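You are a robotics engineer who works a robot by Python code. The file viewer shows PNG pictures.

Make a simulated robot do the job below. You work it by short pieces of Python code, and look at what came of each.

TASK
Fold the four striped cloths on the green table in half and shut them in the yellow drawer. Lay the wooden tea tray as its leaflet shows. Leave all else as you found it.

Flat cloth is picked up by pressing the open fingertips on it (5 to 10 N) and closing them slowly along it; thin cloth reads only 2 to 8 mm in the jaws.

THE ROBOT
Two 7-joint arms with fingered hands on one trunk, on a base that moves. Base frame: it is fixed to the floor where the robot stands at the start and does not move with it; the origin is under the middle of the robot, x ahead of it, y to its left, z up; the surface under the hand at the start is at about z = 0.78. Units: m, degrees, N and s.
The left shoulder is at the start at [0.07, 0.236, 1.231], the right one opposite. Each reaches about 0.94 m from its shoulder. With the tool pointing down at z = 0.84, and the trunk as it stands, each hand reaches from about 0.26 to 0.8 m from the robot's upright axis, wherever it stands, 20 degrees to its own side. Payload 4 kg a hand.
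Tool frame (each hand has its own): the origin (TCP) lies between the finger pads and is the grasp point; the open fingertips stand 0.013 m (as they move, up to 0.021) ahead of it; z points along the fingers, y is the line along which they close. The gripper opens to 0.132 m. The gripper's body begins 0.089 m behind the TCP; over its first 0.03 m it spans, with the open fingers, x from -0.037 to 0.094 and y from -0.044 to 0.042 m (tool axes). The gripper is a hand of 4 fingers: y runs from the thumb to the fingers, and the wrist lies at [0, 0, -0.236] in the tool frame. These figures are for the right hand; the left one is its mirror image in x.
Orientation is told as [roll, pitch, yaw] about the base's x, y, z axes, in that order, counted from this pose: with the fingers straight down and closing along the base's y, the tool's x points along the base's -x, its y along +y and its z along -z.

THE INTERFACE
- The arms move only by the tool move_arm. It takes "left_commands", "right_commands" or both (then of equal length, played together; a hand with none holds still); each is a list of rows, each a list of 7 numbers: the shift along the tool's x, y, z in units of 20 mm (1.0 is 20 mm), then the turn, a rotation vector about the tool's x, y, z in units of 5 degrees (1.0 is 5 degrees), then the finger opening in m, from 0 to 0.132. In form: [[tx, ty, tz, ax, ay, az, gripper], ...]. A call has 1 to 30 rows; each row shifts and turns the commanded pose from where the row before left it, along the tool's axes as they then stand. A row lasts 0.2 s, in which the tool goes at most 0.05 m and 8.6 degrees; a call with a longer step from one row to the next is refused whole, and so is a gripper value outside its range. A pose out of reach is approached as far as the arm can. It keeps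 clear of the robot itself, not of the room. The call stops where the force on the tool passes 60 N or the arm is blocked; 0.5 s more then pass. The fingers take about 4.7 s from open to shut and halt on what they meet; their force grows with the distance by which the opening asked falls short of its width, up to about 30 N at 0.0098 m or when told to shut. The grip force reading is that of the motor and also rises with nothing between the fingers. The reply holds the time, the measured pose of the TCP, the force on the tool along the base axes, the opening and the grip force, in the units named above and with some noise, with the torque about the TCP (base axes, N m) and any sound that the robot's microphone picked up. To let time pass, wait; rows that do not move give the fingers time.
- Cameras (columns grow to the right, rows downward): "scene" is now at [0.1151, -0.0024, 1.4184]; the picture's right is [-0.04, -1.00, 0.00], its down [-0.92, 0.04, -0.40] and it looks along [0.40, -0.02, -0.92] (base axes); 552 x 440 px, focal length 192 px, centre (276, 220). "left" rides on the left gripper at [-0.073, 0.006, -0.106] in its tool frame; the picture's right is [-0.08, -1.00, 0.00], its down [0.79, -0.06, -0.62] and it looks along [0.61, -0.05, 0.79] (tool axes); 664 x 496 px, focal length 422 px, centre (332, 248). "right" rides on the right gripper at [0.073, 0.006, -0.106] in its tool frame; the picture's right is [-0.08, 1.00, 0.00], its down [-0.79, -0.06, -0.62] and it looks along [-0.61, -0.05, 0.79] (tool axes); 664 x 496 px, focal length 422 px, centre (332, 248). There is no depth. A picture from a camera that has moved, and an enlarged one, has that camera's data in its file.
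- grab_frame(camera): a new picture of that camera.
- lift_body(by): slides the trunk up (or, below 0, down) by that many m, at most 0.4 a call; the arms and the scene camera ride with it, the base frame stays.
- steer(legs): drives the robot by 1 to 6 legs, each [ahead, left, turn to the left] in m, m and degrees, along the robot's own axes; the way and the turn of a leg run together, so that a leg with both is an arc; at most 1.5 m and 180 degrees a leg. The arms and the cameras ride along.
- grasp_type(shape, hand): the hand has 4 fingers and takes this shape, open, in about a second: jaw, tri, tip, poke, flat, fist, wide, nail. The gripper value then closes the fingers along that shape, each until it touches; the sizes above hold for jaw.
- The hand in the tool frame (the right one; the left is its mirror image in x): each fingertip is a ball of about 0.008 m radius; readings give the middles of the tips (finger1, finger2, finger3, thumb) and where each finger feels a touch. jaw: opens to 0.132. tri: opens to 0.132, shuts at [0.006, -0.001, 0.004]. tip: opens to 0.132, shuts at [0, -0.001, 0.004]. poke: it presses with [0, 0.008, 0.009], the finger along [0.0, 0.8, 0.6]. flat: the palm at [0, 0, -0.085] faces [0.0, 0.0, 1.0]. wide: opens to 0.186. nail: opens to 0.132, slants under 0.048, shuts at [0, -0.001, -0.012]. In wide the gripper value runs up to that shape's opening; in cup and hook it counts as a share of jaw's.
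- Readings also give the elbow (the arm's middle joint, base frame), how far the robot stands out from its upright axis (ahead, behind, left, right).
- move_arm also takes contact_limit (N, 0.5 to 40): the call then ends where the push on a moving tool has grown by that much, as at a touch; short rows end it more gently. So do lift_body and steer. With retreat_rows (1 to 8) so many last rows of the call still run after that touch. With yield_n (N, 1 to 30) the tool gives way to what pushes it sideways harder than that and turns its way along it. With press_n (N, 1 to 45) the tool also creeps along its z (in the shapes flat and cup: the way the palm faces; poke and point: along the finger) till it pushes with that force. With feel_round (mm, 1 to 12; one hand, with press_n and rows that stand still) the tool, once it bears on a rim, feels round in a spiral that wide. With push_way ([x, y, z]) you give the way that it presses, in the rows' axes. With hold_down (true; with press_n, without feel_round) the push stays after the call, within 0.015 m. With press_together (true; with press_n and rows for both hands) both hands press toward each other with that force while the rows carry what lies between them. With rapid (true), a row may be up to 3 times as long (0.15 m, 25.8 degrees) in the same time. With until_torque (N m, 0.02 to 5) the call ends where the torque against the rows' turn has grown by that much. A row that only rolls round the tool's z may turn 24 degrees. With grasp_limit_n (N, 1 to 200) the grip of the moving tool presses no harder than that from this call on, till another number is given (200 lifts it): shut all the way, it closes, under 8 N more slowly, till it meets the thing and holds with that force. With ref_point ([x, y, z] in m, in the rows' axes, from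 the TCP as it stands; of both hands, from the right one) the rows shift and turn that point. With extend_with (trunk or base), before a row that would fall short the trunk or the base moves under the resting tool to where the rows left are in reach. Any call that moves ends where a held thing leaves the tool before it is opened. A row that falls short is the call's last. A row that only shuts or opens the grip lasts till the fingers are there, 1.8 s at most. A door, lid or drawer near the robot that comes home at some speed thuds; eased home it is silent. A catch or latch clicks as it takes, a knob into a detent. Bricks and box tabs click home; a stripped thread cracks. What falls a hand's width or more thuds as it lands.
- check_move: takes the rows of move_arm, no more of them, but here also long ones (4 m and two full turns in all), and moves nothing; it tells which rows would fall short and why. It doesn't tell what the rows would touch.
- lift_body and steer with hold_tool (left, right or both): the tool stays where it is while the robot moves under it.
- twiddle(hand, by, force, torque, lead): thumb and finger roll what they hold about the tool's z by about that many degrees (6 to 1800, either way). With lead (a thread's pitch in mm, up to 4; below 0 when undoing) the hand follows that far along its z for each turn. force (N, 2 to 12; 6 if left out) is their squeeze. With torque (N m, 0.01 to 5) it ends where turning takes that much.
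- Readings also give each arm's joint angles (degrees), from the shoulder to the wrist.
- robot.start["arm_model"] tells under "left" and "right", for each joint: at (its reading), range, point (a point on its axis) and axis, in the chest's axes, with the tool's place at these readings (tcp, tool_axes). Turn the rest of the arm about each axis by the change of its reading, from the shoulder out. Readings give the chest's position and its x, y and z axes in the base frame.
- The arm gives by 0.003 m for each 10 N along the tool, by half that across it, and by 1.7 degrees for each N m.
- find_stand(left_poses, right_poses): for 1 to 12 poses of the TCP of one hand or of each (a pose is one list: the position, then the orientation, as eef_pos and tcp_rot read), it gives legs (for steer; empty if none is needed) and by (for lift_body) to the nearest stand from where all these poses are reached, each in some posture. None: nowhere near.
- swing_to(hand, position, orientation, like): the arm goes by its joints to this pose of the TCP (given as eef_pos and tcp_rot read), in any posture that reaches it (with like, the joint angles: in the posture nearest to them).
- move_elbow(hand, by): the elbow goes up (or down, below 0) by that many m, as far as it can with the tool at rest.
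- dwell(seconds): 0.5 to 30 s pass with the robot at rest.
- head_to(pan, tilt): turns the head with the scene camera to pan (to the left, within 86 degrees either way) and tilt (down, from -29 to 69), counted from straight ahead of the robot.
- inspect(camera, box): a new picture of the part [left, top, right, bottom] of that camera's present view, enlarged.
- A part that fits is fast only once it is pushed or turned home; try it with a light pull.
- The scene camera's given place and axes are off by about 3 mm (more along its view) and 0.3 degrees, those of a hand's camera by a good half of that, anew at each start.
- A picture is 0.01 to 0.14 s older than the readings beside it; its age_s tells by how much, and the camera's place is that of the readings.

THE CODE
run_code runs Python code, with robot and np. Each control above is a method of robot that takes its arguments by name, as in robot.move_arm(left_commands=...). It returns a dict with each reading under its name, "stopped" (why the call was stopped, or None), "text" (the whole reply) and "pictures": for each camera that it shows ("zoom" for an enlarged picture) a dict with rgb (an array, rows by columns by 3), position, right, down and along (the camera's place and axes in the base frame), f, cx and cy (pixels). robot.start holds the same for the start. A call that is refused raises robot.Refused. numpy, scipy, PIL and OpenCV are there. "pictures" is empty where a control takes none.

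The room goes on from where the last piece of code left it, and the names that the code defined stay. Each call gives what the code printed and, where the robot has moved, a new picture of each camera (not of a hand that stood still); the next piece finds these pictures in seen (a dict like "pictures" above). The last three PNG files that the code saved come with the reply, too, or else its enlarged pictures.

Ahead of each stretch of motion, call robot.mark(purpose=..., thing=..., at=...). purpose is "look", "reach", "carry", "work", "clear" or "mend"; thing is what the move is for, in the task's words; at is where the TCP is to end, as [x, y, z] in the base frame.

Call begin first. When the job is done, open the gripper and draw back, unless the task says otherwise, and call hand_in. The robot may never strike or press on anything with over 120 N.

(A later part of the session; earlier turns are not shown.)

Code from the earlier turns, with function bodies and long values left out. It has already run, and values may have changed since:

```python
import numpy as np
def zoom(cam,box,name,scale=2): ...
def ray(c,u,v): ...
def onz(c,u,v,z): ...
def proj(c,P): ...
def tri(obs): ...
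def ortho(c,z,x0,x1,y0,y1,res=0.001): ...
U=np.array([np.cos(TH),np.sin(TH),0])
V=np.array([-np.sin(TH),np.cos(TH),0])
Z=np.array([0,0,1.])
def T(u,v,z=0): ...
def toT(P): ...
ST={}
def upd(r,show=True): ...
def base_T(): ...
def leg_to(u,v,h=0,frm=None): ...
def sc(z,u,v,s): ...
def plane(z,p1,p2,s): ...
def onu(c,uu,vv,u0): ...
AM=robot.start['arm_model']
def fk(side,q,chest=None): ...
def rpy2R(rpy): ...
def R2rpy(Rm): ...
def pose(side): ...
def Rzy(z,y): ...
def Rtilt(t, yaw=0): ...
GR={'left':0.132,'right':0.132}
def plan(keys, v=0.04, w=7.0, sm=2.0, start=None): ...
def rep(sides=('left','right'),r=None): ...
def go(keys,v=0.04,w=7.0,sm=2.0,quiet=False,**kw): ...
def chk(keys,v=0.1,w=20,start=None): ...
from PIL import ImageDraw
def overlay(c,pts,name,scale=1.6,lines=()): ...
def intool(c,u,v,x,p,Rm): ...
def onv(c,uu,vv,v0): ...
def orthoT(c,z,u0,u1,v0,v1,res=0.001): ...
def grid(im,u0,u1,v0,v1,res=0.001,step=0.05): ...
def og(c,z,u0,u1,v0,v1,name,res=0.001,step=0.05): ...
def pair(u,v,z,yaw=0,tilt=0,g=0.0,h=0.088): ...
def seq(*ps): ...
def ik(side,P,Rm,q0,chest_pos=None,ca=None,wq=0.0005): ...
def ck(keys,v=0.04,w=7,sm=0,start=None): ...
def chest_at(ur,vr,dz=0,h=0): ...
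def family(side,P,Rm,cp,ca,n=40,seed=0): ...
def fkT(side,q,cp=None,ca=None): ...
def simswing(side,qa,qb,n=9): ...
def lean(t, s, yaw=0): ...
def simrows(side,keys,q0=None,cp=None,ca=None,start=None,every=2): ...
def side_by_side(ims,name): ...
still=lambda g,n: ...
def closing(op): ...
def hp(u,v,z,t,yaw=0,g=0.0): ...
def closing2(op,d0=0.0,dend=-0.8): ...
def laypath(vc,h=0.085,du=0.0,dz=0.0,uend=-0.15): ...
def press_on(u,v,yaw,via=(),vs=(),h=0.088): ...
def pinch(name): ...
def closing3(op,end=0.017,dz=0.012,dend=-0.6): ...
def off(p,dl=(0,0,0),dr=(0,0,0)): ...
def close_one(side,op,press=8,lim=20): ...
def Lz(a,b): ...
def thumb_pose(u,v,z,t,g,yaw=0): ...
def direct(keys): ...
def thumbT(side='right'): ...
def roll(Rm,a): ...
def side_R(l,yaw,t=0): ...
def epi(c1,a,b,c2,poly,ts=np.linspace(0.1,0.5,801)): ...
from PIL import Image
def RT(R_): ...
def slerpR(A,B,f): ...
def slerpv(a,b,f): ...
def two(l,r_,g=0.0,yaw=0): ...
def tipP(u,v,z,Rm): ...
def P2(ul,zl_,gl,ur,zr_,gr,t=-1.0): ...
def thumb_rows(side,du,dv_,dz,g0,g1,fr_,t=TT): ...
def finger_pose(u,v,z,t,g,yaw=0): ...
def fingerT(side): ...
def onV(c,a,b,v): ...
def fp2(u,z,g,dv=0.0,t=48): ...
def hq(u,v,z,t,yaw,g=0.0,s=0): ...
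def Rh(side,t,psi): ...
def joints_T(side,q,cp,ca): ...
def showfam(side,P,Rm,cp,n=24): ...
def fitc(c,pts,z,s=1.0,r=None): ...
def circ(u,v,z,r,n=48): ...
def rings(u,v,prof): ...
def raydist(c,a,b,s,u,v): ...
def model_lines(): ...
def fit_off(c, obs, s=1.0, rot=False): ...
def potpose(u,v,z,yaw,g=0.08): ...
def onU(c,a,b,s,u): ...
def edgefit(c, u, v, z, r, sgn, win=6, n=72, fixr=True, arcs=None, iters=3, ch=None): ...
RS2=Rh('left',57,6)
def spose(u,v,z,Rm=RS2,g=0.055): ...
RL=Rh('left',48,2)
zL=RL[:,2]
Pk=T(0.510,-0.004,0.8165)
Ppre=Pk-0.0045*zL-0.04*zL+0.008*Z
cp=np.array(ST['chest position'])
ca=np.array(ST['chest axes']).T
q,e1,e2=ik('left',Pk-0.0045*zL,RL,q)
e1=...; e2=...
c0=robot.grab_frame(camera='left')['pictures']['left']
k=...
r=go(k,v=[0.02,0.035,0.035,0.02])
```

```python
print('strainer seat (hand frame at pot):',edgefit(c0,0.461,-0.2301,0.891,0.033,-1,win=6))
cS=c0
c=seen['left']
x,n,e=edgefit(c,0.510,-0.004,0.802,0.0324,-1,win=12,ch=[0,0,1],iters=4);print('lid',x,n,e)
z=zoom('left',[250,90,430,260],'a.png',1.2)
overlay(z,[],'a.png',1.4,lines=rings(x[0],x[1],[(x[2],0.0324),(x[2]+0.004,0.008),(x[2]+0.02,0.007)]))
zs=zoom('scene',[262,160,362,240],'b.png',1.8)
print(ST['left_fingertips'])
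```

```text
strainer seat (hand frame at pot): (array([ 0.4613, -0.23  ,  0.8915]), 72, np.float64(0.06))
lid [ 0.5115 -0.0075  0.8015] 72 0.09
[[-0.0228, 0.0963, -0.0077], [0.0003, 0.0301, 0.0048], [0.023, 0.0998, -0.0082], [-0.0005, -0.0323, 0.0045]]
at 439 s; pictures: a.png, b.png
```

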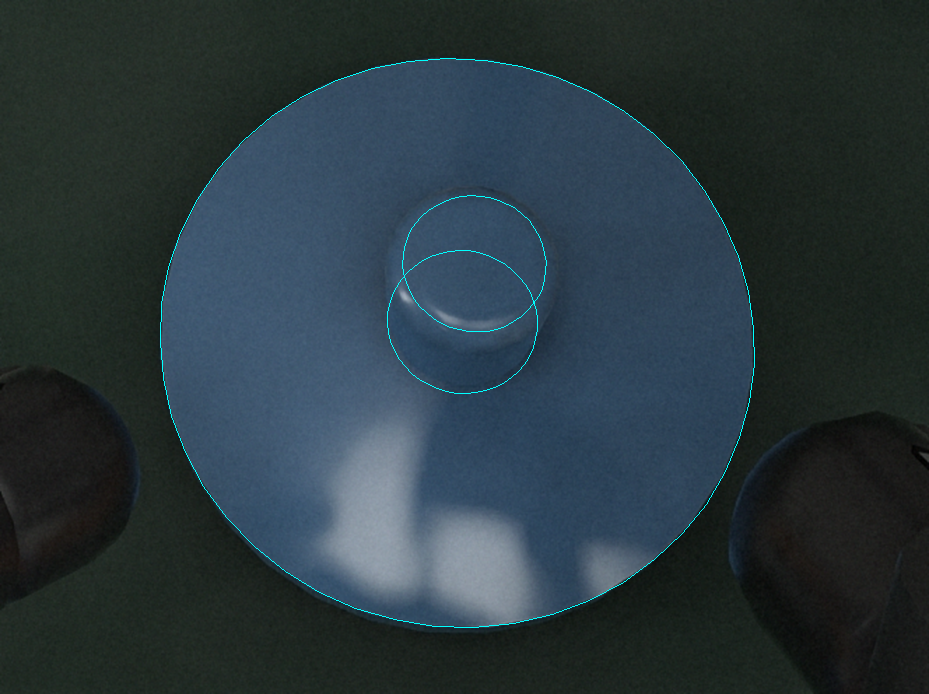

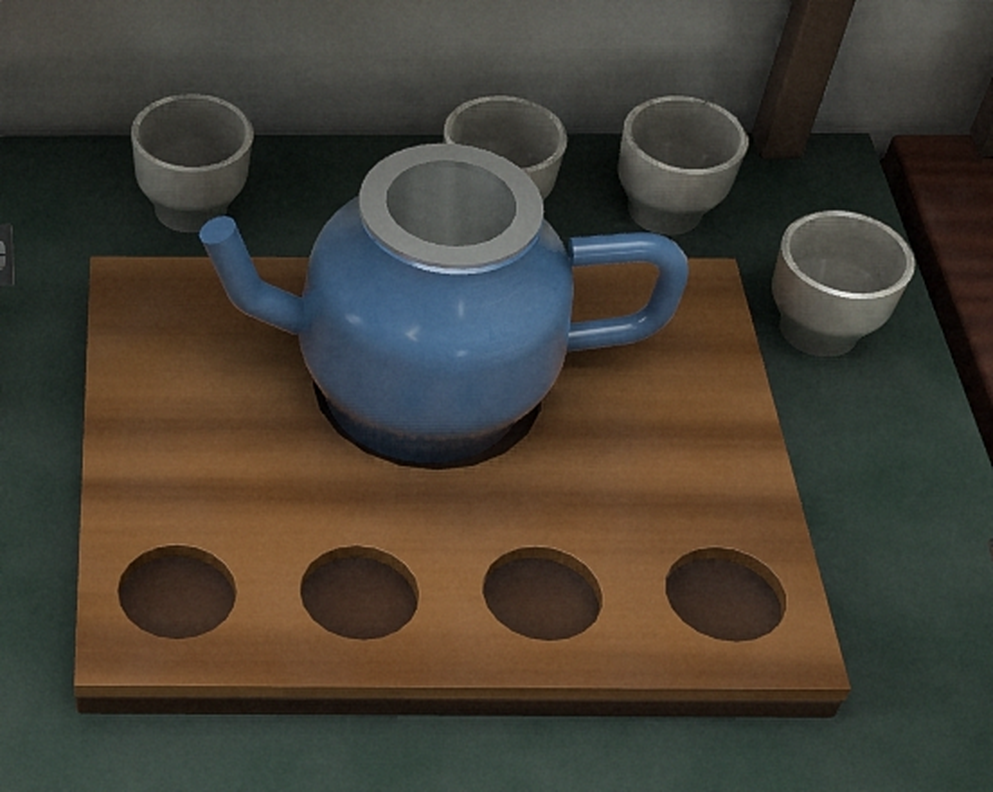

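```python
tp=np.array([0,-0.001,0.0046])
Pk=T(0.5118,-0.0075,0.8148)-RL@tp
robot.mark(purpose="reach",thing="teapot lid",at=[float(x) for x in Pk])
r=go({'left':[(Pk-0.012*zL+0.004*Z,RL,0.034),(Pk,RL,0.034)]},v=[0.015,0.008],sm=1,contact_limit=4)
c=robot.grab_frame(camera='left')['pictures']['left']
x,n,e=edgefit(c,0.5115,-0.0075,0.8015,0.0324,-1,win=8,ch=[0,0,1],iters=4,arcs=[(0,50),(130,230),(310,360)]);print('lid',x,n,e)
print([toT(pose('left')[0]+pose('left')[1]@np.array(f)) for f in ST['left_fingertips']])
```

```text
| left joints allow a turn about the tool's z of: [80.0, -360.0]
left T [ 0.5087 -0.0069  0.818 ] rpyT [ -0.4 -47.9   2.4] F [ 0.5  0.8 -1. ] w 0.0338 gf 0.1 q [103.9, 20.9, -125.4, 98.3, -46.5, -38.1, -105.4] elb [0.2036 0.2184 1.1951]
t 441.3 base [-0.1924 -0.1164 -0.2   ] chest z 1.132
lid [ 0.5118 -0.0069  0.8004] 42 0.05
[array([0.5126, 0.0943, 0.8407]), array([0.5111, 0.0183, 0.8146]), array([0.4806, 0.0941, 0.8086]), array([ 0.5117, -0.0348,  0.8162])]
at 441 s; pictures: scene, left
```

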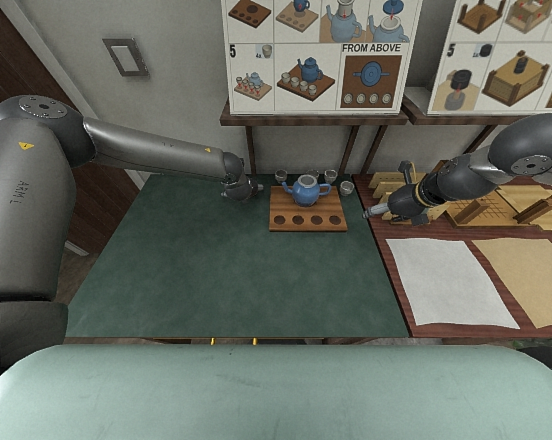

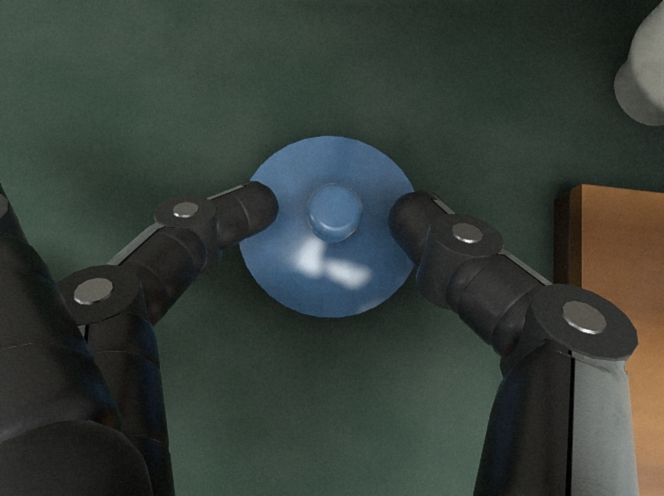

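```python
r=upd(robot.move_arm(left_commands=still(0.0,2),grasp_limit_n=8));GR['left']=0.0
rep(['left'],r)
c=robot.grab_frame(camera='left')['pictures']['left']
x,n,e=edgefit(c,0.5118,-0.0069,0.8005,0.0324,-1,win=8,ch=[0,0,1],iters=4,arcs=[(0,50),(130,230),(310,360)]);print('lid',x,n,e)
print([toT(pose('left')[0]+pose('left')[1]@np.array(f)) for f in ST['left_fingertips']])
z=zoom('left',[210,110,450,340],'a.png',1.2)
```

```text
| left_touch: [-, [-0.0015, 0.0078, 0.0048], -, [0.0004, -0.0103, 0.0048]]
  | left joints allow a turn about the tool's z of: [80.0, -360.0]
left T [ 0.5088 -0.0067  0.818 ] rpyT [ -0.3 -47.9   2.4] F [ 0.7  0.9 -1.2] w 0.0139 gf 8.1 q [103.9, 21.0, -125.4, 98.3, -46.5, -38.1, -105.4] elb [0.2036 0.2184 1.1951]
t 443.2 base [-0.1924 -0.1164 -0.2   ] chest z 1.132
lid [ 0.5116 -0.0069  0.8007] 41 0.06
[array([0.5188, 0.0845, 0.8361]), array([0.5115, 0.0063, 0.8141]), array([0.4881, 0.0827, 0.8022]), array([ 0.5116, -0.0237,  0.8161])]
at 443 s; pictures: scene, left, a.png
```

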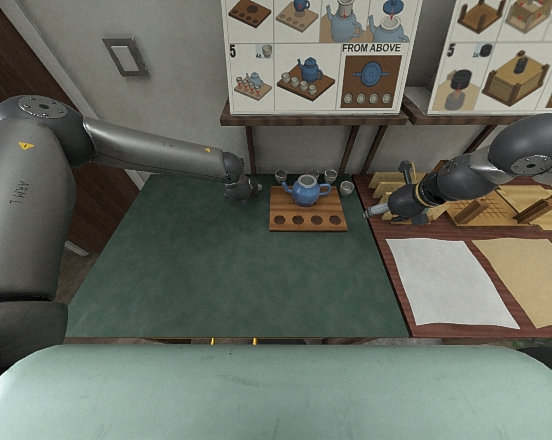

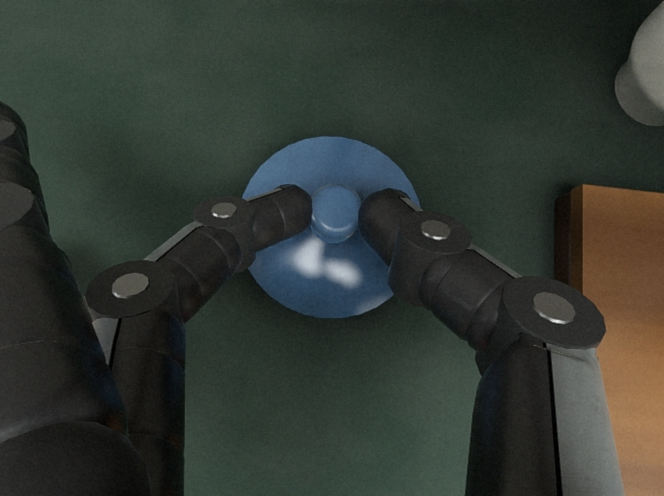

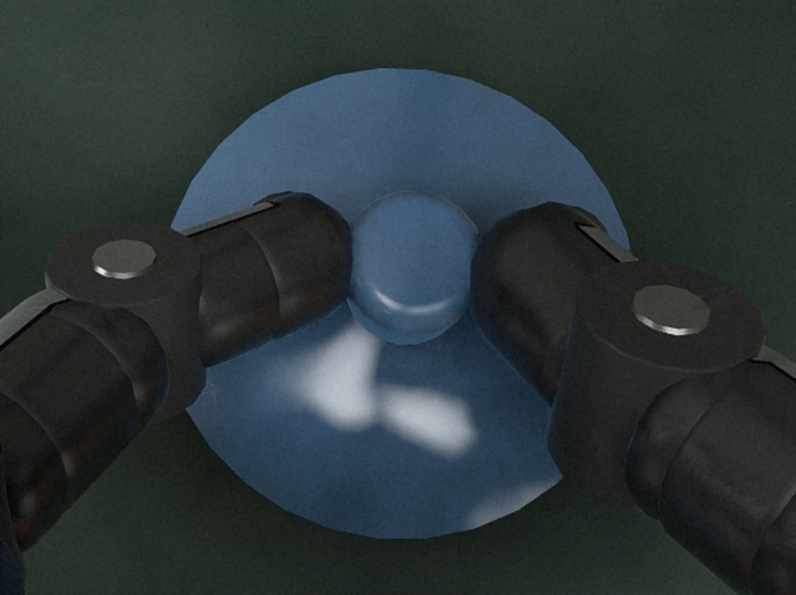

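```python
p,Rm=pose('left');RL2=Rm.copy()
lT=Rm.T@(T(0.5116,-0.0069,0.8007)-p);print(lT)
lp=lambda u,v,z,g=0.0:(T(u,v,z)-RL2@lT,RL2,g)
k={'left':[lp(0.510,-0.007,0.828),lp(0.473,-0.045,0.878),lp(0.458,-0.11,0.918),lp(0.4613,-0.230,0.916)]}
ck(k)
robot.mark(purpose="carry",thing="teapot lid",at=[float(x) for x in k['left'][-1][0]])
r=go(k,v=[0.012,0.025,0.025,0.025],sm=2)
c=robot.grab_frame(camera='left')['pictures']['left']
x,n,e=edgefit(c,0.4613,-0.230,0.916,0.0324,-1,win=5,ch=[-1,0,1],iters=3,arcs=[(0,50),(130,230),(310,360)]);print('lid',x,n,e)
z=zoom('left',[180,80,500,400],'a.png',1.2)
overlay(z,[],'a.png',1.5,lines=rings(0.4613,-0.23,[(0.8915,0.033)])+rings(x[0],x[1],[(x[2],0.0324)]))
```

```text
[ 0.0109 -0.0003  0.0137]
8 ['every row is in reach']
  | left_touch: [-, [-0.0013, 0.0077, 0.0045], -, [-0.0009, -0.0104, 0.0047]]
  | left joints allow a turn about the tool's z of: [100.0, -260.0]
left T [ 0.4569 -0.2304  0.9334] rpyT [ -0.5 -48.    2.5] F [ 0.7  0.8 -1.8] w 0.0139 gf 8.1 q [111.6, -10.3, -110.0, 82.9, -73.2, -24.1, -83.9] elb [0.1928 0.0277 1.2451]
t 446.8 base [-0.1924 -0.1164 -0.2   ] chest z 1.1312
lid [ 0.4601 -0.2305  0.9156] 22 0.08
at 447 s; pictures: scene, left, a.png
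```

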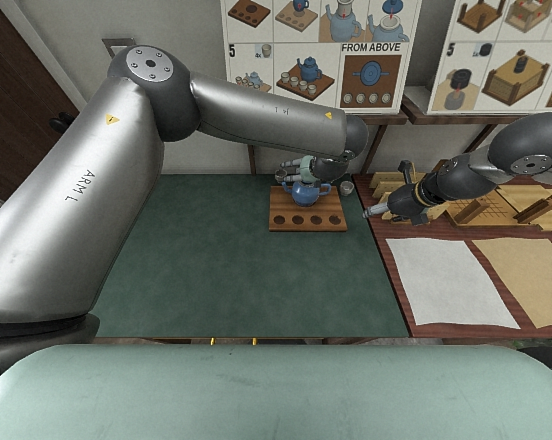

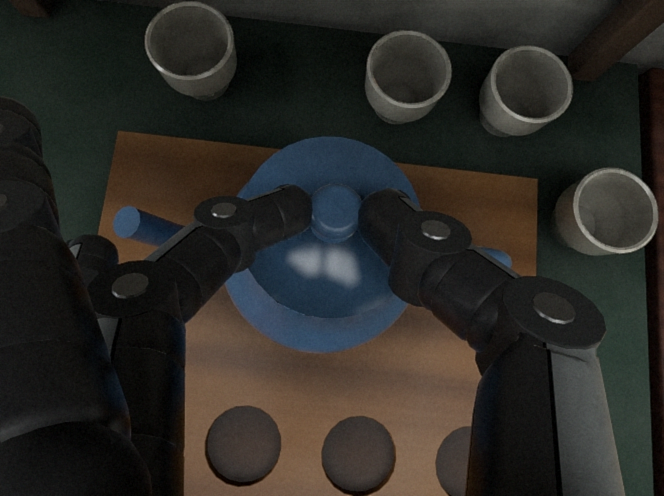

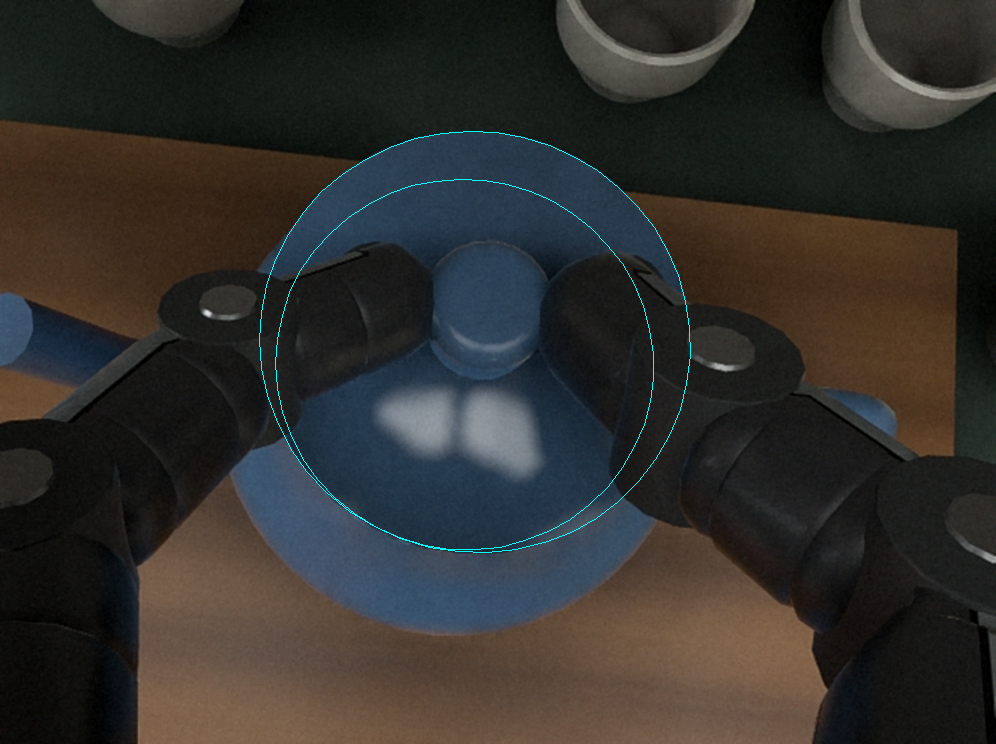

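```python
CUP={1:(0.585,-0.1388),2:(0.5836,-0.2713),3:(0.584,-0.3477),4:(0.509,-0.3997)}
for nm,cc in (('c0',cS),('now',c)):
    for i in (1,2,3,4):
        if nm=='c0' and i in(1,4): continue
        print(nm,i,edgefit(cc,CUP[i][0]-0.004,CUP[i][1],0.828,0.026,-1,win=5,iters=4))
for v in (-0.1961,-0.2619):
    print('rec',edgefit(c,0.3527,v,0.804,0.0216,1,win=6,iters=4,ch=[1,0,0]))
# pot belly outline, near side
for nm,cc in (('c0',cS),('now',c)):
    print(nm,'belly',edgefit(cc,0.4613,-0.23,0.85,0.049,-1,win=8,iters=4,ch=[-1,0,1],arcs=[(110,250)]))
```

```text
c0 2 (array([ 0.5811, -0.2739,  0.8279]), 72, np.float64(0.1))
c0 3 (array([ 0.5798, -0.3499,  0.8291]), 72, np.float64(0.12))
now 1 (array([ 0.5845, -0.1396,  0.8266]), 72, np.float64(0.12))
now 2 (array([ 0.5822, -0.2729,  0.8282]), 72, np.float64(0.15))
now 3 (array([ 0.5812, -0.3491,  0.8293]), 72, np.float64(0.13))
now 4 (array([ 0.5065, -0.4006,  0.8292]), 72, np.float64(0.12))
rec (array([ 0.3533, -0.1968,  0.8004]), 72, np.float64(0.1))
rec (array([ 0.3527, -0.2633,  0.8009]), 70, np.float64(0.11))
c0 belly (array([ 0.4601, -0.2304,  0.856 ]), 29, np.float64(0.16))
now belly (array([ 0.4609, -0.2298,  0.8556]), 26, np.float64(0.1))
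at 447 s; pictures: none, as the robot has not moved
```

```python
p,Rm=pose('left')
d=0.0022*U+0.0013*V
k={'left':[(p+d-0.007*Z,Rm,0.0),(p+d-0.024*Z,Rm,0.0)]}
robot.mark(purpose="carry",thing="teapot lid",at=[float(x) for x in p+d-0.021*Z])
r=go(k,v=0.004,sm=0,contact_limit=3)
c=robot.grab_frame(camera='left')['pictures']['left']
p,Rm=pose('left');x0=toT(p+Rm@lT);print(x0)
x,n,e=edgefit(c,*x0,0.0324,-1,win=4,ch=[-1,0,1],iters=3,arcs=[(0,50),(310,360)]);print('lid',x,n,e)
z=zoom('left',[180,80,500,400],'a.png',1.4)
```

```text
STOPPED: stopped in row 7 (left hand): the force on the tool changed by as much as was asked; the commanded pose now lies on the row's line, as far along as the tool got
  | left_touch: [-, [-0.0011, 0.008, 0.0053], -, [-0.0005, -0.0106, 0.0041]]
  | left joints allow a turn about the tool's z of: [100.0, -260.0]
  | stopped in row 7 (left hand): the force on the tool changed by as much as was asked; the commanded pose now lies on the row's line, as far along as the tool got
left T [ 0.4593 -0.2288  0.9157] rpyT [ -0.6 -48.1   2.5] F [ 0.5  0.8 -0.3] w 0.0143 gf 7.3 q [109.9, -10.4, -111.5, 82.6, -71.8, -25.5, -83.9] elb [0.196  0.0268 1.2351]
t 448.8 base [-0.1924 -0.1164 -0.2   ] chest z 1.1312
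[ 0.4622 -0.2291  0.8984]
lid [ 0.461  -0.2287  0.9007] 21 0.11
at 449 s; pictures: scene, left, a.png
```

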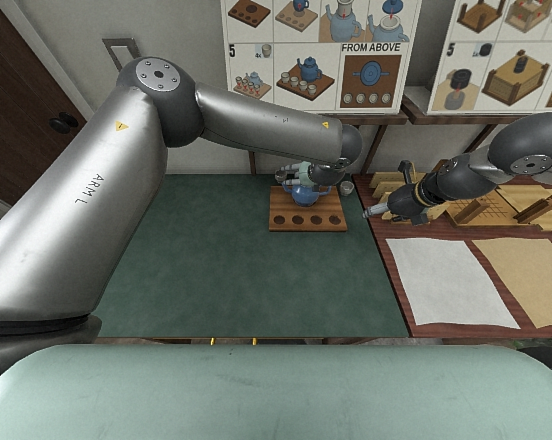

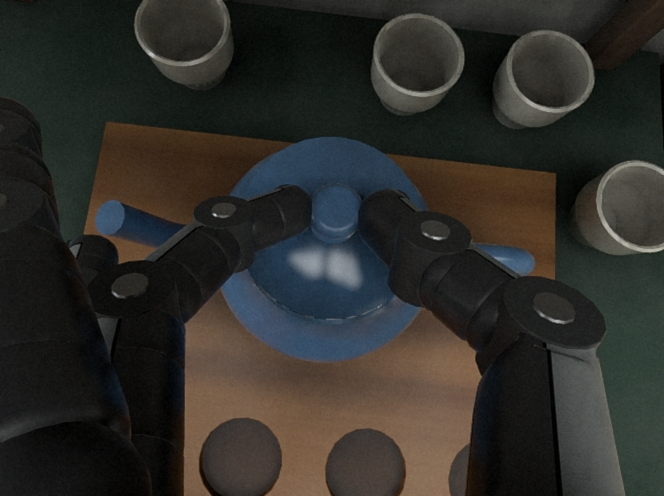

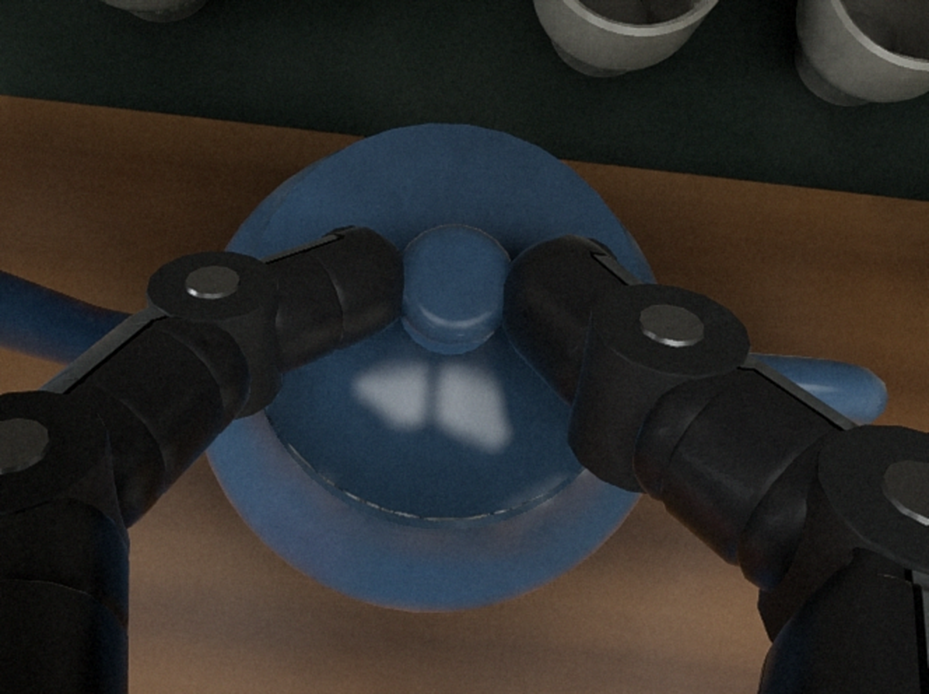

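```python
p,Rm=pose('left');c=seen['left']
def onx(a,b,x):
    o,d=ray(c,a,b);o=Rm.T@(o-p);d=Rm.T@d;return (o+d*(x-o[0])/d[0]).round(3)
for w,pts in ((0.014,[(224,209),(129,287),(435,229),(554,305)]),(0.045,[(166,210),(80,291),(483,234),(599,322)]),(0.0595,[(146,210),(508,237),(618,329)]),(0.081,[(111,213),(534,240),(635,339)])):
    print(w,[onx(a,b,-0.011) for a,b in pts])
for s in ('left','right'):
    print(s,{k:np.round(v,3).tolist() for k,v in AM[s].items()})
z=zoom('left',[332,0,664,130],'a.png',1.6)
z2=zoom('scene',[320,110,400,200],'b.png',1.6)
```

```text
0.014 [array([-0.011,  0.03 , -0.014]), array([-0.011,  0.043, -0.045]), array([-0.011, -0.025, -0.017]), array([-0.011, -0.046, -0.043])]
0.045 [array([-0.011,  0.044, -0.016]), array([-0.011,  0.052, -0.046]), array([-0.011, -0.038, -0.018]), array([-0.011, -0.054, -0.047])]
0.0595 [array([-0.011,  0.049, -0.017]), array([-0.011, -0.044, -0.018]), array([-0.011, -0.057, -0.049])]
0.081 [array([-0.011,  0.057, -0.019]), array([-0.011, -0.051, -0.019]), array([-0.011, -0.06 , -0.051])]
Traceback (most recent call last):
  File "code209", line 7, in <module>
    print(s,{k:np.round(v,3).tolist() for k,v in AM[s].items()})
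               ~~~~~~~~^^^^^
numpy._core._exceptions._UFuncOutputCastingError: Cannot cast ufunc 'multiply' output from dtype('float64') to dtype('bool') with casting rule 'same_kind'
at 449 s; pictures: none, as the robot has not moved
```

```python
for s in ('left','right'):
    print(s,AM[s])
z=zoom('left',[332,0,664,130],'a.png',1.6)
z2=zoom('scene',[320,110,400,200],'b.png',1.6)
print(z['rgb'].shape,z2['rgb'].shape)
```

```text
left {'at': [119.98, 27.43, -126.61, 78.35, -73.82, 29.48, -133.33], 'range': [[-66.0, 170.0], [-23.0, 147.0], [-147.0, 147.0], [2.0, 144.0], [-84.0, 84.0], [-115.0, 115.0], [-172.0, 172.0]], 'point': [[0.0648, 0.1623, 0.0006], [0.0648, 0.2355, 0.0006], [0.1447, 0.2835, 0.0471], [0.3506, 0.3731, 0.1454], [0.5837, 0.2224, 0.0962], [0.6129, 0.2491, 0.0285], [0.6138, 0.2492, -0.0265]], 'axis': [[0.0, -1.0, 0.0], [-0.5034, 0.0, 0.864], [-0.7669, -0.4606, -0.4468], [0.1668, 0.5293, -0.8319], [-0.626, -0.595, -0.5041], [-0.6852, 0.7283, -0.0088], [-0.0161, -0.003, 0.9999]], 'slides': [False, False, False, False, False, False, False], 'tcp': [0.6167, 0.2498, -0.2079], 'tool_axes': [[-0.9999, 0.0013, -0.0161], [0.0013, 1.0, 0.0031], [0.0161, 0.003, -0.9999]]}
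right {'at': [122.96, 31.46, -126.93, 91.14, -70.72, 27.1, 55.29], 'range': [[-66.0, 170.0], [-23.0, 147.0], [-147.0, 147.0], [2.0, 144.0], [-84.0, 84.0], [-115.0, 115.0], [-172.0, 172.0]], 'point': [[0.0648, -0.1623, 0.0006], [0.0648, -0.2355, 0.0006], [0.1392, -0.2899, 0.0492], [0.334, -0.3954, 0.1542], [0.5428, -0.2174, 0.0892], [0.573, -0.2375, 0.0196], [0.5736, -0.2372, -0.0354]], 'axis': [[0.0, -1.0, 0.0], [0.5475, 0.0, -0.8368], [0.7138, -0.5219, 0.467], [-0.1753, 0.5125, 0.8406], [0.7271, -0.5082, 0.4615], [0.5686, 0.8225, 0.0099], [0.0111, 0.0044, -0.9999]], 'slides': [False, False, False, False, False, False, False], 'tcp': [0.5756, -0.2364, -0.2167], 'tool_axes': [[-0.9999, -0.0008, -0.0111], [-0.0009, 1.0, 0.0044], [0.0111, 0.0044, -0.9999]]}
(496, 664, 3) (440, 552, 3)
at 449 s; pictures: a.png, b.png
```

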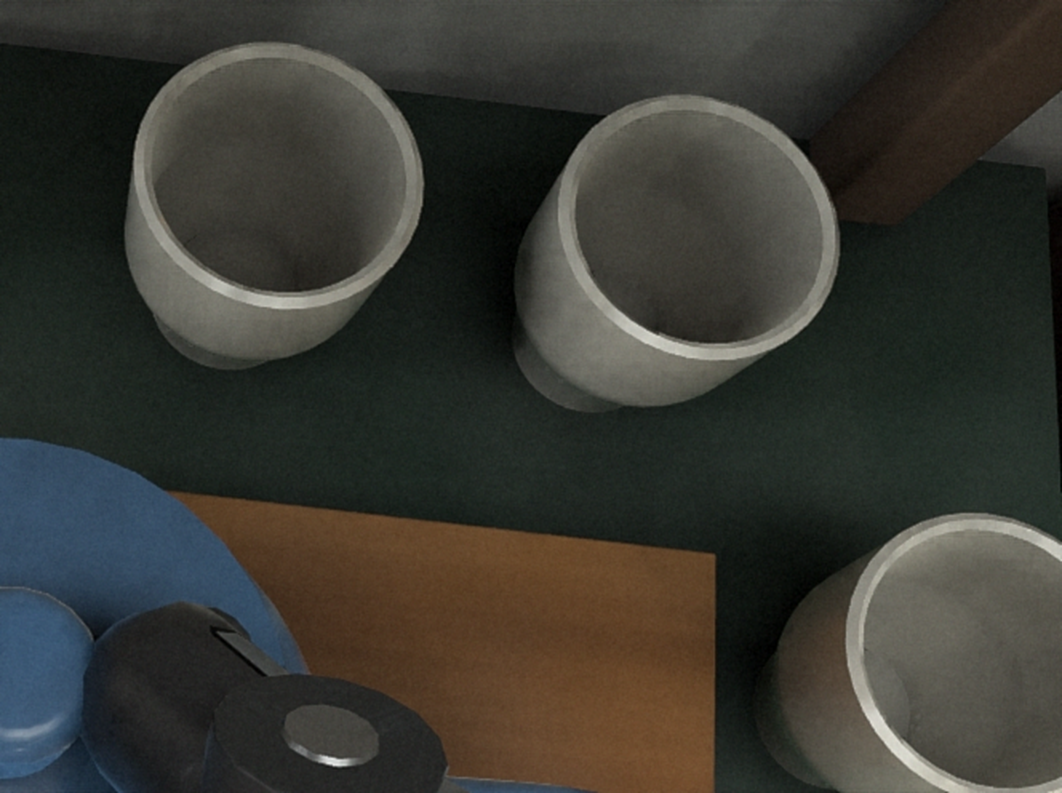

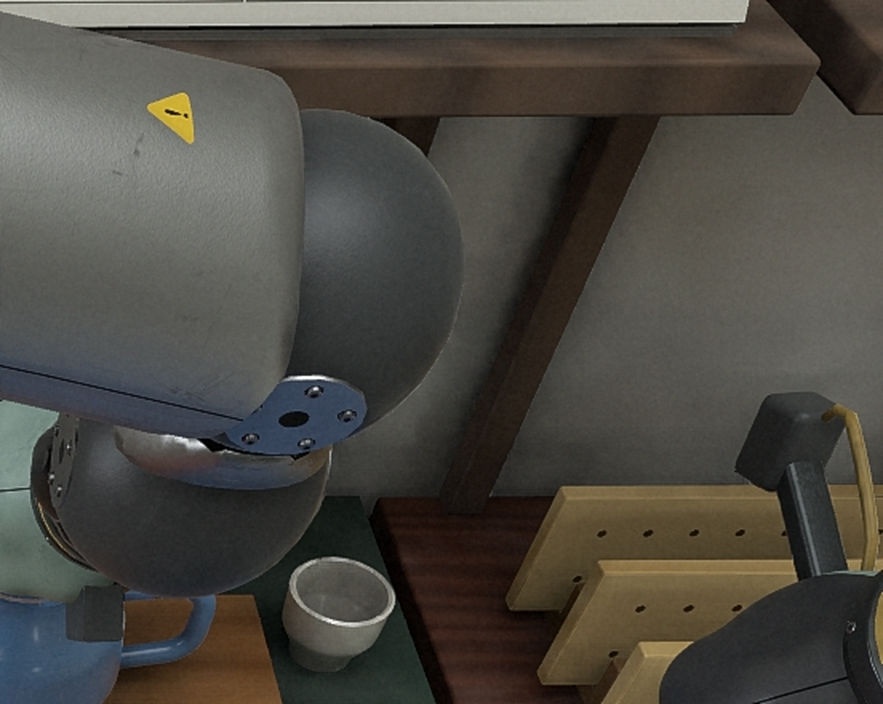

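```python
for a,b in ((400,91),(1045,168),(898,223),(840,220),(716,554)):
    print(toT(onz(z,a/1.6,b/1.6,0.787 if a!=716 else 0.804)))
# hand as spheres (right hand tool frame); left mirrors x
def hand_sph(side,w):
    S=[]
    def seg(a,b,r,n,nm):
        for t in np.linspace(0,1,n): S.append((*(np.array(a)*(1-t)+np.array(b)*t),r,nm))
    yd=np.interp(w,[0.014,0.045,0.081,0.132],[0.030,0.044,0.057,0.072]);ym=np.interp(w,[0.014,0.045,0.081,0.132],[0.043,0.052,0.060,0.066])
    for x in(-0.023,0,0.023):
        seg((x,w/2+0.008,0.005),(x,yd,-0.017),0.009,3,'tip');seg((x,yd,-0.017),(x,ym,-0.047),0.012,3,'fing');seg((x,ym,-0.047),(x,0.033,-0.09),0.013,4,'fing')
    seg((0,-w/2-0.010,0.004),(0,-yd+0.004,-0.018),0.010,3,'thumb');seg((0,-yd+0.004,-0.018),(0,-ym-0.002,-0.048),0.013,3,'thumb');seg((0,-ym-0.002,-0.048),(0,-0.033,-0.09),0.015,4,'thumb')
    for x in(-0.02,0.02):
        for y in(-0.026,0,0.024): seg((x,y,-0.105),(x,y,-0.135),0.019,3,'palm')
    seg((0,0,-0.15),(0,0,-0.185),0.036,3,'flange')
    seg((0.078,0.006,-0.112),(0.088,0.006,-0.122),0.02,2,'cam')
    A=np.array([s[:4] for s in S],float)
    if side=='left': A[:,0]*=-1
    return A,[s[4] for s in S]
def dbox(P,lo,hi):
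    d=np.maximum(np.array(lo)-P,P-np.array(hi));return np.linalg.norm(np.maximum(d,0),axis=1)+np.minimum(d.max(1),0)
def dcyl(P,u,v,r,z0,z1):
    d=np.stack([np.hypot(P[:,0]-u,P[:,1]-v)-r,np.maximum(z0-P[:,2],P[:,2]-z1)],1);return np.linalg.norm(np.maximum(d,0),axis=1)+np.minimum(d.max(1),0)
def dseg(P,a,b,r):
    a=np.array(a);b=np.array(b);t=np.clip((P-a)@(b-a)/((b-a)@(b-a)),0,1);return np.linalg.norm(P-a-t[:,None]*(b-a),axis=1)-r
PU,PV=0.4655,-0.2288
CUPS=dict(CUP)
def env(P,skip=()):
    D={'shelf':dbox(P,(0.428,-0.448,1.099),(0.7,0.02,1.4)),'shelf2':dbox(P,(0.42,-1.0,1.099),(0.7,-0.47,1.4)),
       'brk':np.minimum(dbox(P,(0.47,-0.42,1.078),(0.7,-0.39,1.1)),dbox(P,(0.47,-0.03,1.078),(0.7,0.0,1.1))),
       'post':np.minimum(dbox(P,(0.603,-0.415,0.7),(0.63,-0.388,1.1)),dbox(P,(0.603,-0.035,0.7),(0.63,-0.005,1.1))),
       'wall':0.633-P[:,0],'table':P[:,2]-0.78,'tray':dbox(P,(0.322,-0.362,0.7),(0.53,-0.097,0.797)),
       'pot':np.minimum.reduce([dcyl(P,PU,PV,0.05,0.8,0.868),dcyl(P,PU,PV,0.034,0.8,0.895),dcyl(P,PU,PV,0.009,0.8,0.913)]),
       'spout':np.minimum(dseg(P,(PU,-0.146,0.87),(PU,-0.158,0.84),0.007),dseg(P,(PU,-0.158,0.84),(PU,-0.185,0.825),0.007)),
       'handle':np.minimum(dseg(P,(PU,-0.275,0.864),(PU,-0.314,0.864),0.006),dseg(P,(PU,-0.316,0.864),(PU,-0.312,0.82),0.006)),
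       'mould':dbox(P,(0.40,-0.8,0.7),(0.62,-0.505,0.85))}
    for i,(u,v) in CUPS.items():
        if i not in skip: D['c%d'%i]=dcyl(P,u,v,0.026,0.78,0.8213+(0.011 if u<0.4 else 0))
    return D
def clear(side,P,Rm,w,q=None,skip=(),top=4,cp=None,ca=None):
    A,nm=hand_sph(side,w);X=np.array([toT(P+Rm@a[:3]) for a in A]);r=A[:,3]
    if q is not None:
        J=joints_T(side,q,np.array(ST['chest position']) if cp is None else cp,np.array(ST['chest axes']).T if ca is None else ca)
        ex=[(J[5],0.042,'j6'),(J[4],0.047,'j5')]+[(J[3]*t+J[4]*(1-t),0.047,'forearm') for t in(0.2,0.4,0.7)]
        X=np.vstack([X,[e[0] for e in ex]]);r=np.concatenate([r,[e[1] for e in ex]]);nm=nm+[e[2] for e in ex]
    out=[]
    for k,d in env(X,skip).items():
        j=(d-r).argmin();out.append((round(float((d-r)[j])*1000),k,nm[j]))
    return sorted(out)[:top]
def gp(u,v,Rm,zz=0.814): return T(u,v,zz)-Rm@np.array([0,0,0.0045])
for side,i,opts,skip in (('left',1,[(t,ps) for t in(40,45,50) for ps in(-20,-30,-40)],(1,)),('right',4,[(t,ps) for t in(35,45) for ps in(-10,0,15)],(4,)),('right',3,[(t,ps) for t in(40,45,50) for ps in(0,15,25)],(3,4)),('right',2,[(t,ps) for t in(38,42,46) for ps in(25,35,45)],(2,3,4))):
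    for t,ps in opts:
        Rm=Rh(side,t,ps);P=gp(*CUP[i],Rm)
        q,e1,e2=ik(side,P,Rm,np.array(ST[side+'_joint angles']))
        print(i,t,ps,q.round(),round(e1*1000),clear(side,P,Rm,0.066,q,skip))
```

```text
[ 0.6352 -0.3075  0.787 ]
[ 0.6362 -0.4528  0.787 ]
[ 0.6184 -0.4185  0.787 ]
[ 0.6174 -0.4054  0.787 ]
[ 0.5307 -0.3669  0.804 ]
1 40 -20 [ 101.    4. -128.   67.  -32.   -6. -129.] 0 [(0, 'shelf', 'j5'), (8, 'wall', 'tip'), (10, 'spout', 'palm'), (10, 'table', 'tip')]
1 40 -30 [ 101.    7. -130.   67.  -25.    0. -139.] 0 [(-1, 'shelf', 'j5'), (3, 'wall', 'tip'), (10, 'table', 'tip'), (18, 'pot', 'thumb')]
1 40 -40 [ 101.    9. -131.   65.  -20.    8. -149.] 0 [(-2, 'shelf', 'j5'), (-1, 'wall', 'tip'), (9, 'brk', 'j5'), (10, 'table', 'tip')]
1 45 -20 [ 102.    5. -131.   72.  -26.  -12. -128.] 0 [(3, 'spout', 'palm'), (8, 'table', 'tip'), (9, 'wall', 'tip'), (15, 'pot', 'thumb')]
1 45 -30 [ 102.    9. -132.   72.  -19.   -6. -139.] 0 [(4, 'wall', 'tip'), (8, 'table', 'tip'), (15, 'spout', 'palm'), (17, 'pot', 'thumb')]
1 45 -40 [ 100.   11. -132.   69.  -14.    3. -149.] 0 [(0, 'wall', 'tip'), (8, 'table', 'tip'), (16, 'shelf', 'j5'), (21, 'post', 'fing')]
1 50 -20 [ 103.    6. -135.   76.  -20.  -19. -126.] 0 [(-3, 'spout', 'palm'), (7, 'table', 'tip'), (11, 'wall', 'tip'), (14, 'pot', 'thumb')]
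1 50 -30 [ 102.   10. -136.   75.  -12.  -12. -138.] 0 [(5, 'wall', 'tip'), (7, 'table', 'tip'), (14, 'spout', 'palm'), (16, 'pot', 'thumb')]
1 50 -40 [ 100.   13. -134.   72.   -7.   -2. -149.] 0 [(1, 'wall', 'tip'), (7, 'table', 'tip'), (20, 'tray', 'thumb'), (21, 'post', 'fing')]
4 35 -10 [ 105.   40. -123.   94.  -50.  -21. -119.] 0 [(7, 'tray', 'thumb'), (11, 'handle', 'thumb'), (11, 'table', 'tip'), (32, 'c3', 'thumb')]
4 35 0 [ 106.   44. -124.   95.  -43.  -17. -132.] 0 [(7, 'tray', 'thumb'), (8, 'handle', 'thumb'), (11, 'table', 'tip'), (36, 'mould', 'fing')]
4 35 15 [ 106.   48. -126.   94.  -36.   -8. -151.] 0 [(7, 'tray', 'thumb'), (11, 'table', 'tip'), (14, 'handle', 'thumb'), (25, 'mould', 'fing')]
4 45 -10 [ 104.   43. -125.  101.  -43.  -35. -120.] 0 [(6, 'handle', 'thumb'), (7, 'tray', 'thumb'), (8, 'table', 'tip'), (33, 'c3', 'thumb')]
4 45 0 [ 105.   48. -127.  102.  -33.  -30. -136.] 0 [(6, 'handle', 'thumb'), (7, 'tray', 'thumb'), (8, 'table', 'tip'), (36, 'mould', 'fing')]
4 45 15 [ 104.   54. -128.  100.  -23.  -17. -156.] 0 [(7, 'tray', 'thumb'), (8, 'table', 'tip'), (17, 'handle', 'thumb'), (24, 'mould', 'fing')]
3 40 0 [ 101.   32. -123.   80.  -39.  -17. -132.] 0 [(-8, 'post', 'tip'), (-4, 'c2', 'thumb'), (0, 'shelf', 'j5'), (10, 'table', 'tip')]
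3 40 15 [ 101.   36. -124.   80.  -30.   -7. -149.] 0 [(-11, 'post', 'tip'), (1, 'c2', 'thumb'), (5, 'shelf', 'j5'), (10, 'table', 'tip')]
3 40 25 [ 101.   38. -125.   77.  -26.    2. -160.] 0 [(-17, 'post', 'fing'), (5, 'shelf', 'j5'), (6, 'c2', 'thumb'), (6, 'wall', 'tip')]
3 45 0 [ 101.   34. -124.   84.  -34.  -23. -133.] 0 [(-7, 'post', 'tip'), (-4, 'c2', 'thumb'), (4, 'handle', 'palm'), (8, 'table', 'tip')]
3 45 15 [ 100.   39. -125.   83.  -24.  -12. -151.] 0 [(-11, 'post', 'tip'), (1, 'c2', 'thumb'), (8, 'table', 'tip'), (13, 'wall', 'tip')]
3 45 25 [  99.   41. -125.   80.  -20.   -2. -161.] 0 [(-16, 'post', 'fing'), (6, 'c2', 'thumb'), (8, 'table', 'tip'), (8, 'wall', 'tip')]
3 50 0 [ 100.   35. -126.   87.  -28.  -29. -134.] 0 [(-6, 'handle', 'palm'), (-5, 'post', 'tip'), (-4, 'c2', 'thumb'), (7, 'table', 'tip')]
3 50 15 [  99.   41. -126.   86.  -17.  -17. -153.] 0 [(-8, 'post', 'tip'), (1, 'c2', 'thumb'), (7, 'table', 'tip'), (12, 'handle', 'palm')]
3 50 25 [  98.   43. -125.   83.  -13.   -6. -163.] 0 [(-13, 'post', 'fing'), (6, 'c2', 'thumb'), (7, 'table', 'tip'), (9, 'wall', 'tip')]
2 38 25 [ 100.   29. -123.   76.  -31.   -1. -153.] 0 [(-8, 'shelf', 'j5'), (-3, 'pot', 'thumb'), (6, 'wall', 'tip'), (10, 'table', 'tip')]
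2 38 35 [ 100.   30. -124.   72.  -27.    8. -163.] 0 [(-9, 'shelf', 'j5'), (-6, 'pot', 'thumb'), (2, 'wall', 'tip'), (10, 'table', 'tip')]
2 38 45 [  99.   29. -125.   67.  -24.   18. -172.] 0 [(-9, 'shelf', 'j5'), (-6, 'pot', 'thumb'), (-3, 'wall', 'fing'), (-1, 'brk', 'j5')]
2 42 25 [  99.   32. -123.   79.  -26.   -5. -154.] 0 [(-6, 'pot', 'thumb'), (7, 'wall', 'tip'), (8, 'handle', 'palm'), (9, 'table', 'tip')]
2 42 35 [  99.   33. -123.   75.  -23.    5. -164.] 0 [(-7, 'pot', 'thumb'), (3, 'wall', 'tip'), (8, 'shelf', 'j5'), (9, 'table', 'tip')]
2 42 45 [  99.   32. -125.   70.  -19.   16. -172.] 0 [(-7, 'pot', 'thumb'), (-1, 'wall', 'fing'), (6, 'shelf', 'j5'), (9, 'table', 'tip')]
2 46 25 [  99.   34. -123.   82.  -21.   -9. -156.] 0 [(-9, 'pot', 'thumb'), (1, 'handle', 'palm'), (8, 'table', 'tip'), (8, 'wall', 'tip')]
2 46 35 [  97.   35. -123.   78.  -18.    2. -165.] 0 [(-9, 'pot', 'thumb'), (4, 'handle', 'palm'), (4, 'wall', 'tip'), (8, 'table', 'tip')]
2 46 45 [  98.   34. -126.   72.  -14.   14. -172.] 0 [(-8, 'pot', 'thumb'), (0, 'wall', 'tip'), (8, 'table', 'tip'), (11, 'handle', 'palm')]
at 449 s; pictures: none, as the robot has not moved
```

```python
print(toT(onz(z,808/1.6,143/1.6,0.787)))
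for a,b in ((757,157),(806,157),(870,134)): print('scene',toT(onz(zs,a/1.8,b/1.8,0.78)))
prof=[(0.80,0.040),(0.815,0.047),(0.835,0.0495),(0.85,0.049),(0.862,0.045),(0.872,0.036),(0.884,0.033)]
overlay(zs,[T(PU,-0.146,0.87),T(PU,-0.158,0.84),T(PU,-0.185,0.825),T(PU,-0.275,0.864),T(PU,-0.314,0.864),T(PU,-0.312,0.82)],'a.png',1.8,lines=rings(PU,PV,prof))
cp=np.array(ST['chest position']);ca=np.array(ST['chest axes']).T
for dz in (0,-0.1):
  for t,ps in ((28,20),(35,25)):
    Rm=Rh('right',t,ps);P=gp(*CUP[2],Rm)
    print(dz,t,ps);showfam('right',P,Rm,cp+dz*Z)
```

```text
[ 0.635  -0.3985  0.787 ]
scene [ 0.6193 -0.3956  0.78  ]
scene [ 0.6193 -0.4178  0.78  ]
scene [ 0.6356 -0.4505  0.78  ]
0 28 20
    [ 45.  -7.   6.  69. -18. -88.  86.] margin 16 elbow [ 0.14 -0.32  0.91] j5 [ 0.41 -0.33  0.99] j6 [ 0.48 -0.31  1.03] j7 [ 0.5  -0.3   0.98]
    [ 63.  15. -31.  53. -74. -51. 162.] margin 10 elbow [ 0.19 -0.43  1.  ] j5 [ 0.46 -0.38  1.06] j6 [ 0.48 -0.31  1.03] j7 [ 0.5  -0.3   0.98]
    [ 69.  20. -49.  54. -72. -37. 172.] margin 0 elbow [ 0.2  -0.45  1.03] j5 [ 0.46 -0.37  1.08] j6 [ 0.48 -0.31  1.03] j7 [ 0.5  -0.3   0.98]
    [  82.   24.  -81.   58.  -63.  -15. -172.] margin 0 elbow [ 0.2  -0.47  1.09] j5 [ 0.45 -0.34  1.09] j6 [ 0.48 -0.31  1.03] j7 [ 0.5  -0.3   0.98]
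    [  90.   24.  -98.   61.  -56.   -4. -163.] margin 9 elbow [ 0.2  -0.47  1.13] j5 [ 0.45 -0.33  1.1 ] j6 [ 0.48 -0.31  1.03] j7 [ 0.5  -0.3   0.98]
    [ 104.   19. -130.   67.  -37.   11. -143.] margin 17 elbow [ 0.21 -0.45  1.2 ] j5 [ 0.43 -0.31  1.09] j6 [ 0.48 -0.31  1.03] j7 [ 0.5  -0.3   0.98]
0 35 25
    [ 41. -10.  13.  75. -21. -83.  78.] margin 13 elbow [ 0.12 -0.3   0.89] j5 [ 0.39 -0.34  0.97] j6 [ 0.46 -0.33  1.01] j7 [ 0.49 -0.32  0.97]
    [ 53. -23.  24.  66.  61. -73.  -6.] margin 0 elbow [ 0.15 -0.23  0.96] j5 [ 0.42 -0.26  1.03] j6 [ 0.46 -0.33  1.01] j7 [ 0.49 -0.32  0.97]
    [ 68.  28. -58.  66. -62. -27. 172.] margin 0 elbow [ 0.18 -0.49  1.03] j5 [ 0.43 -0.38  1.07] j6 [ 0.46 -0.33  1.01] j7 [ 0.49 -0.32  0.97]
    [  84.   31.  -89.   69.  -51.  -11. -172.] margin 0 elbow [ 0.19 -0.51  1.1 ] j5 [ 0.43 -0.36  1.08] j6 [ 0.46 -0.33  1.01] j7 [ 0.49 -0.32  0.97]
    [ 102.   26. -125.   73.  -32.    3. -151.] margin 21 elbow [ 0.19 -0.49  1.18] j5 [ 0.41 -0.35  1.07] j6 [ 0.46 -0.33  1.01] j7 [ 0.49 -0.32  0.97]
    [110. -19. 147.  72.  41.  -2. -82.] margin 0 elbow [ 0.2  -0.26  1.22] j5 [ 0.42 -0.35  1.08] j6 [ 0.46 -0.33  1.01] j7 [ 0.49 -0.32  0.97]
-0.1 28 20
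    [ 52.  -8.   1.  73.  12. -99.  63.] margin 15 elbow [ 0.17 -0.31  0.85] j5 [ 0.41 -0.3   0.98] j6 [ 0.48 -0.31  1.03] j7 [ 0.5  -0.3   0.98]
    [ 65. -11.  -4.  52.  84. -94.  -1.] margin 0 elbow [ 0.2  -0.29  0.92] j5 [ 0.45 -0.23  1.02] j6 [ 0.48 -0.31  1.03] j7 [ 0.5  -0.3   0.98]
    [  88.   23.  -71.   57.  -76.  -17. -172.] margin 0 elbow [ 0.21 -0.46  1.03] j5 [ 0.45 -0.34  1.09] j6 [ 0.48 -0.31  1.03] j7 [ 0.5  -0.3   0.98]
    [  99.   24.  -95.   61.  -66.   -1. -161.] margin 11 elbow [ 0.2  -0.47  1.08] j5 [ 0.44 -0.32  1.1 ] j6 [ 0.48 -0.31  1.03] j7 [ 0.5  -0.3   0.98]
    [ 115.   19. -132.   69.  -41.   18. -140.] margin 15 elbow [ 0.19 -0.44  1.16] j5 [ 0.42 -0.31  1.08] j6 [ 0.48 -0.31  1.03] j7 [ 0.5  -0.3   0.98]
-0.1 35 25
    [ 49. -12.   8.  79.  10. -95.  55.] margin 11 elbow [ 0.15 -0.29  0.83] j5 [ 0.4  -0.31  0.97] j6 [ 0.46 -0.33  1.01] j7 [ 0.49 -0.32  0.97]
    [ 67.  17. -25.  62. -84. -49. 166.] margin 0 elbow [ 0.19 -0.44  0.93] j5 [ 0.45 -0.4   1.05] j6 [ 0.46 -0.33  1.01] j7 [ 0.49 -0.32  0.97]
    [  88.   31.  -77.   69.  -65.  -12. -172.] margin 0 elbow [ 0.19 -0.51  1.03] j5 [ 0.43 -0.36  1.08] j6 [ 0.46 -0.33  1.01] j7 [ 0.49 -0.32  0.97]
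    [  97.   31.  -95.   72.  -57.   -3. -164.] margin 8 elbow [ 0.19 -0.51  1.07] j5 [ 0.42 -0.35  1.08] j6 [ 0.46 -0.33  1.01] j7 [ 0.49 -0.32  0.97]
    [ 110.   28. -120.   75.  -42.    7. -151.] margin 21 elbow [ 0.18 -0.5   1.13] j5 [ 0.41 -0.34  1.07] j6 [ 0.46 -0.33  1.01] j7 [ 0.49 -0.32  0.97]
    [118. -23. 139.  73.  51.   1. -76.] margin 0 elbow [ 0.17 -0.24  1.17] j5 [ 0.42 -0.35  1.07] j6 [ 0.46 -0.33  1.01] j7 [ 0.49 -0.32  0.97]
at 449 s; pictures: a.png
```

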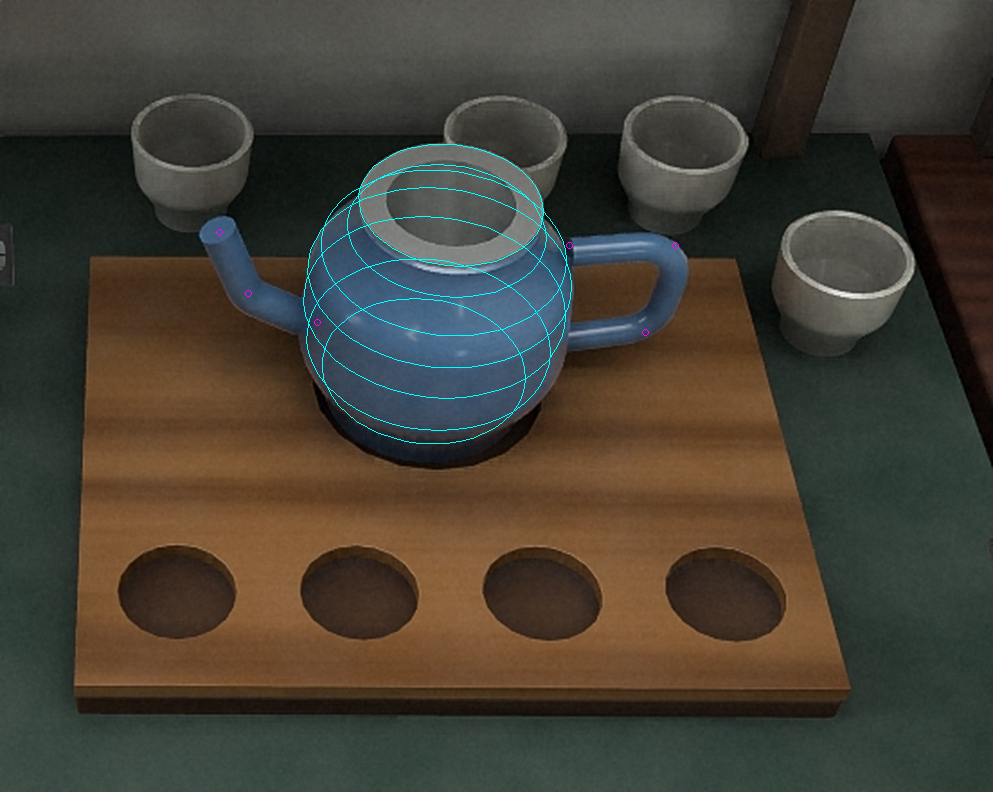

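```python
def draw_hand(zz,side,name,scale=1.8,w=None):
    p,Rm=pose(side);A,nm=hand_sph(side,ST[side+'_width'] if w is None else w)
    im=Image.fromarray(zz['rgb']);im=im.resize((int(im.width*scale),int(im.height*scale)),Image.LANCZOS);d=ImageDraw.Draw(im)
    J=joints_T(side,np.array(ST[side+'_joint angles']),np.array(ST['chest position']),np.array(ST['chest axes']).T)
    L=[(p+Rm@a[:3],a[3]) for a,n in zip(A,nm) if n in('thumb','cam','flange')]+[(T(*J[5]),0.042),(T(*J[4]),0.047)]
    for P,r in L:
        a,b=proj(zz,P)*scale;rr=r*zz['f']*scale/((P-np.array(zz['position']))@np.array(zz['along']))
        d.ellipse([a-rr,b-rr,a+rr,b+rr],outline=(0,255,255))
    im.save(name)
za=zoom('scene',[355,150,475,245],'a.png',1.8);draw_hand(za,'right','a.png')
zb=zoom('scene',[265,115,375,215],'b.png',1.8);draw_hand(zb,'left','b.png')
```

```text
at 449 s; pictures: a.png, b.png
```

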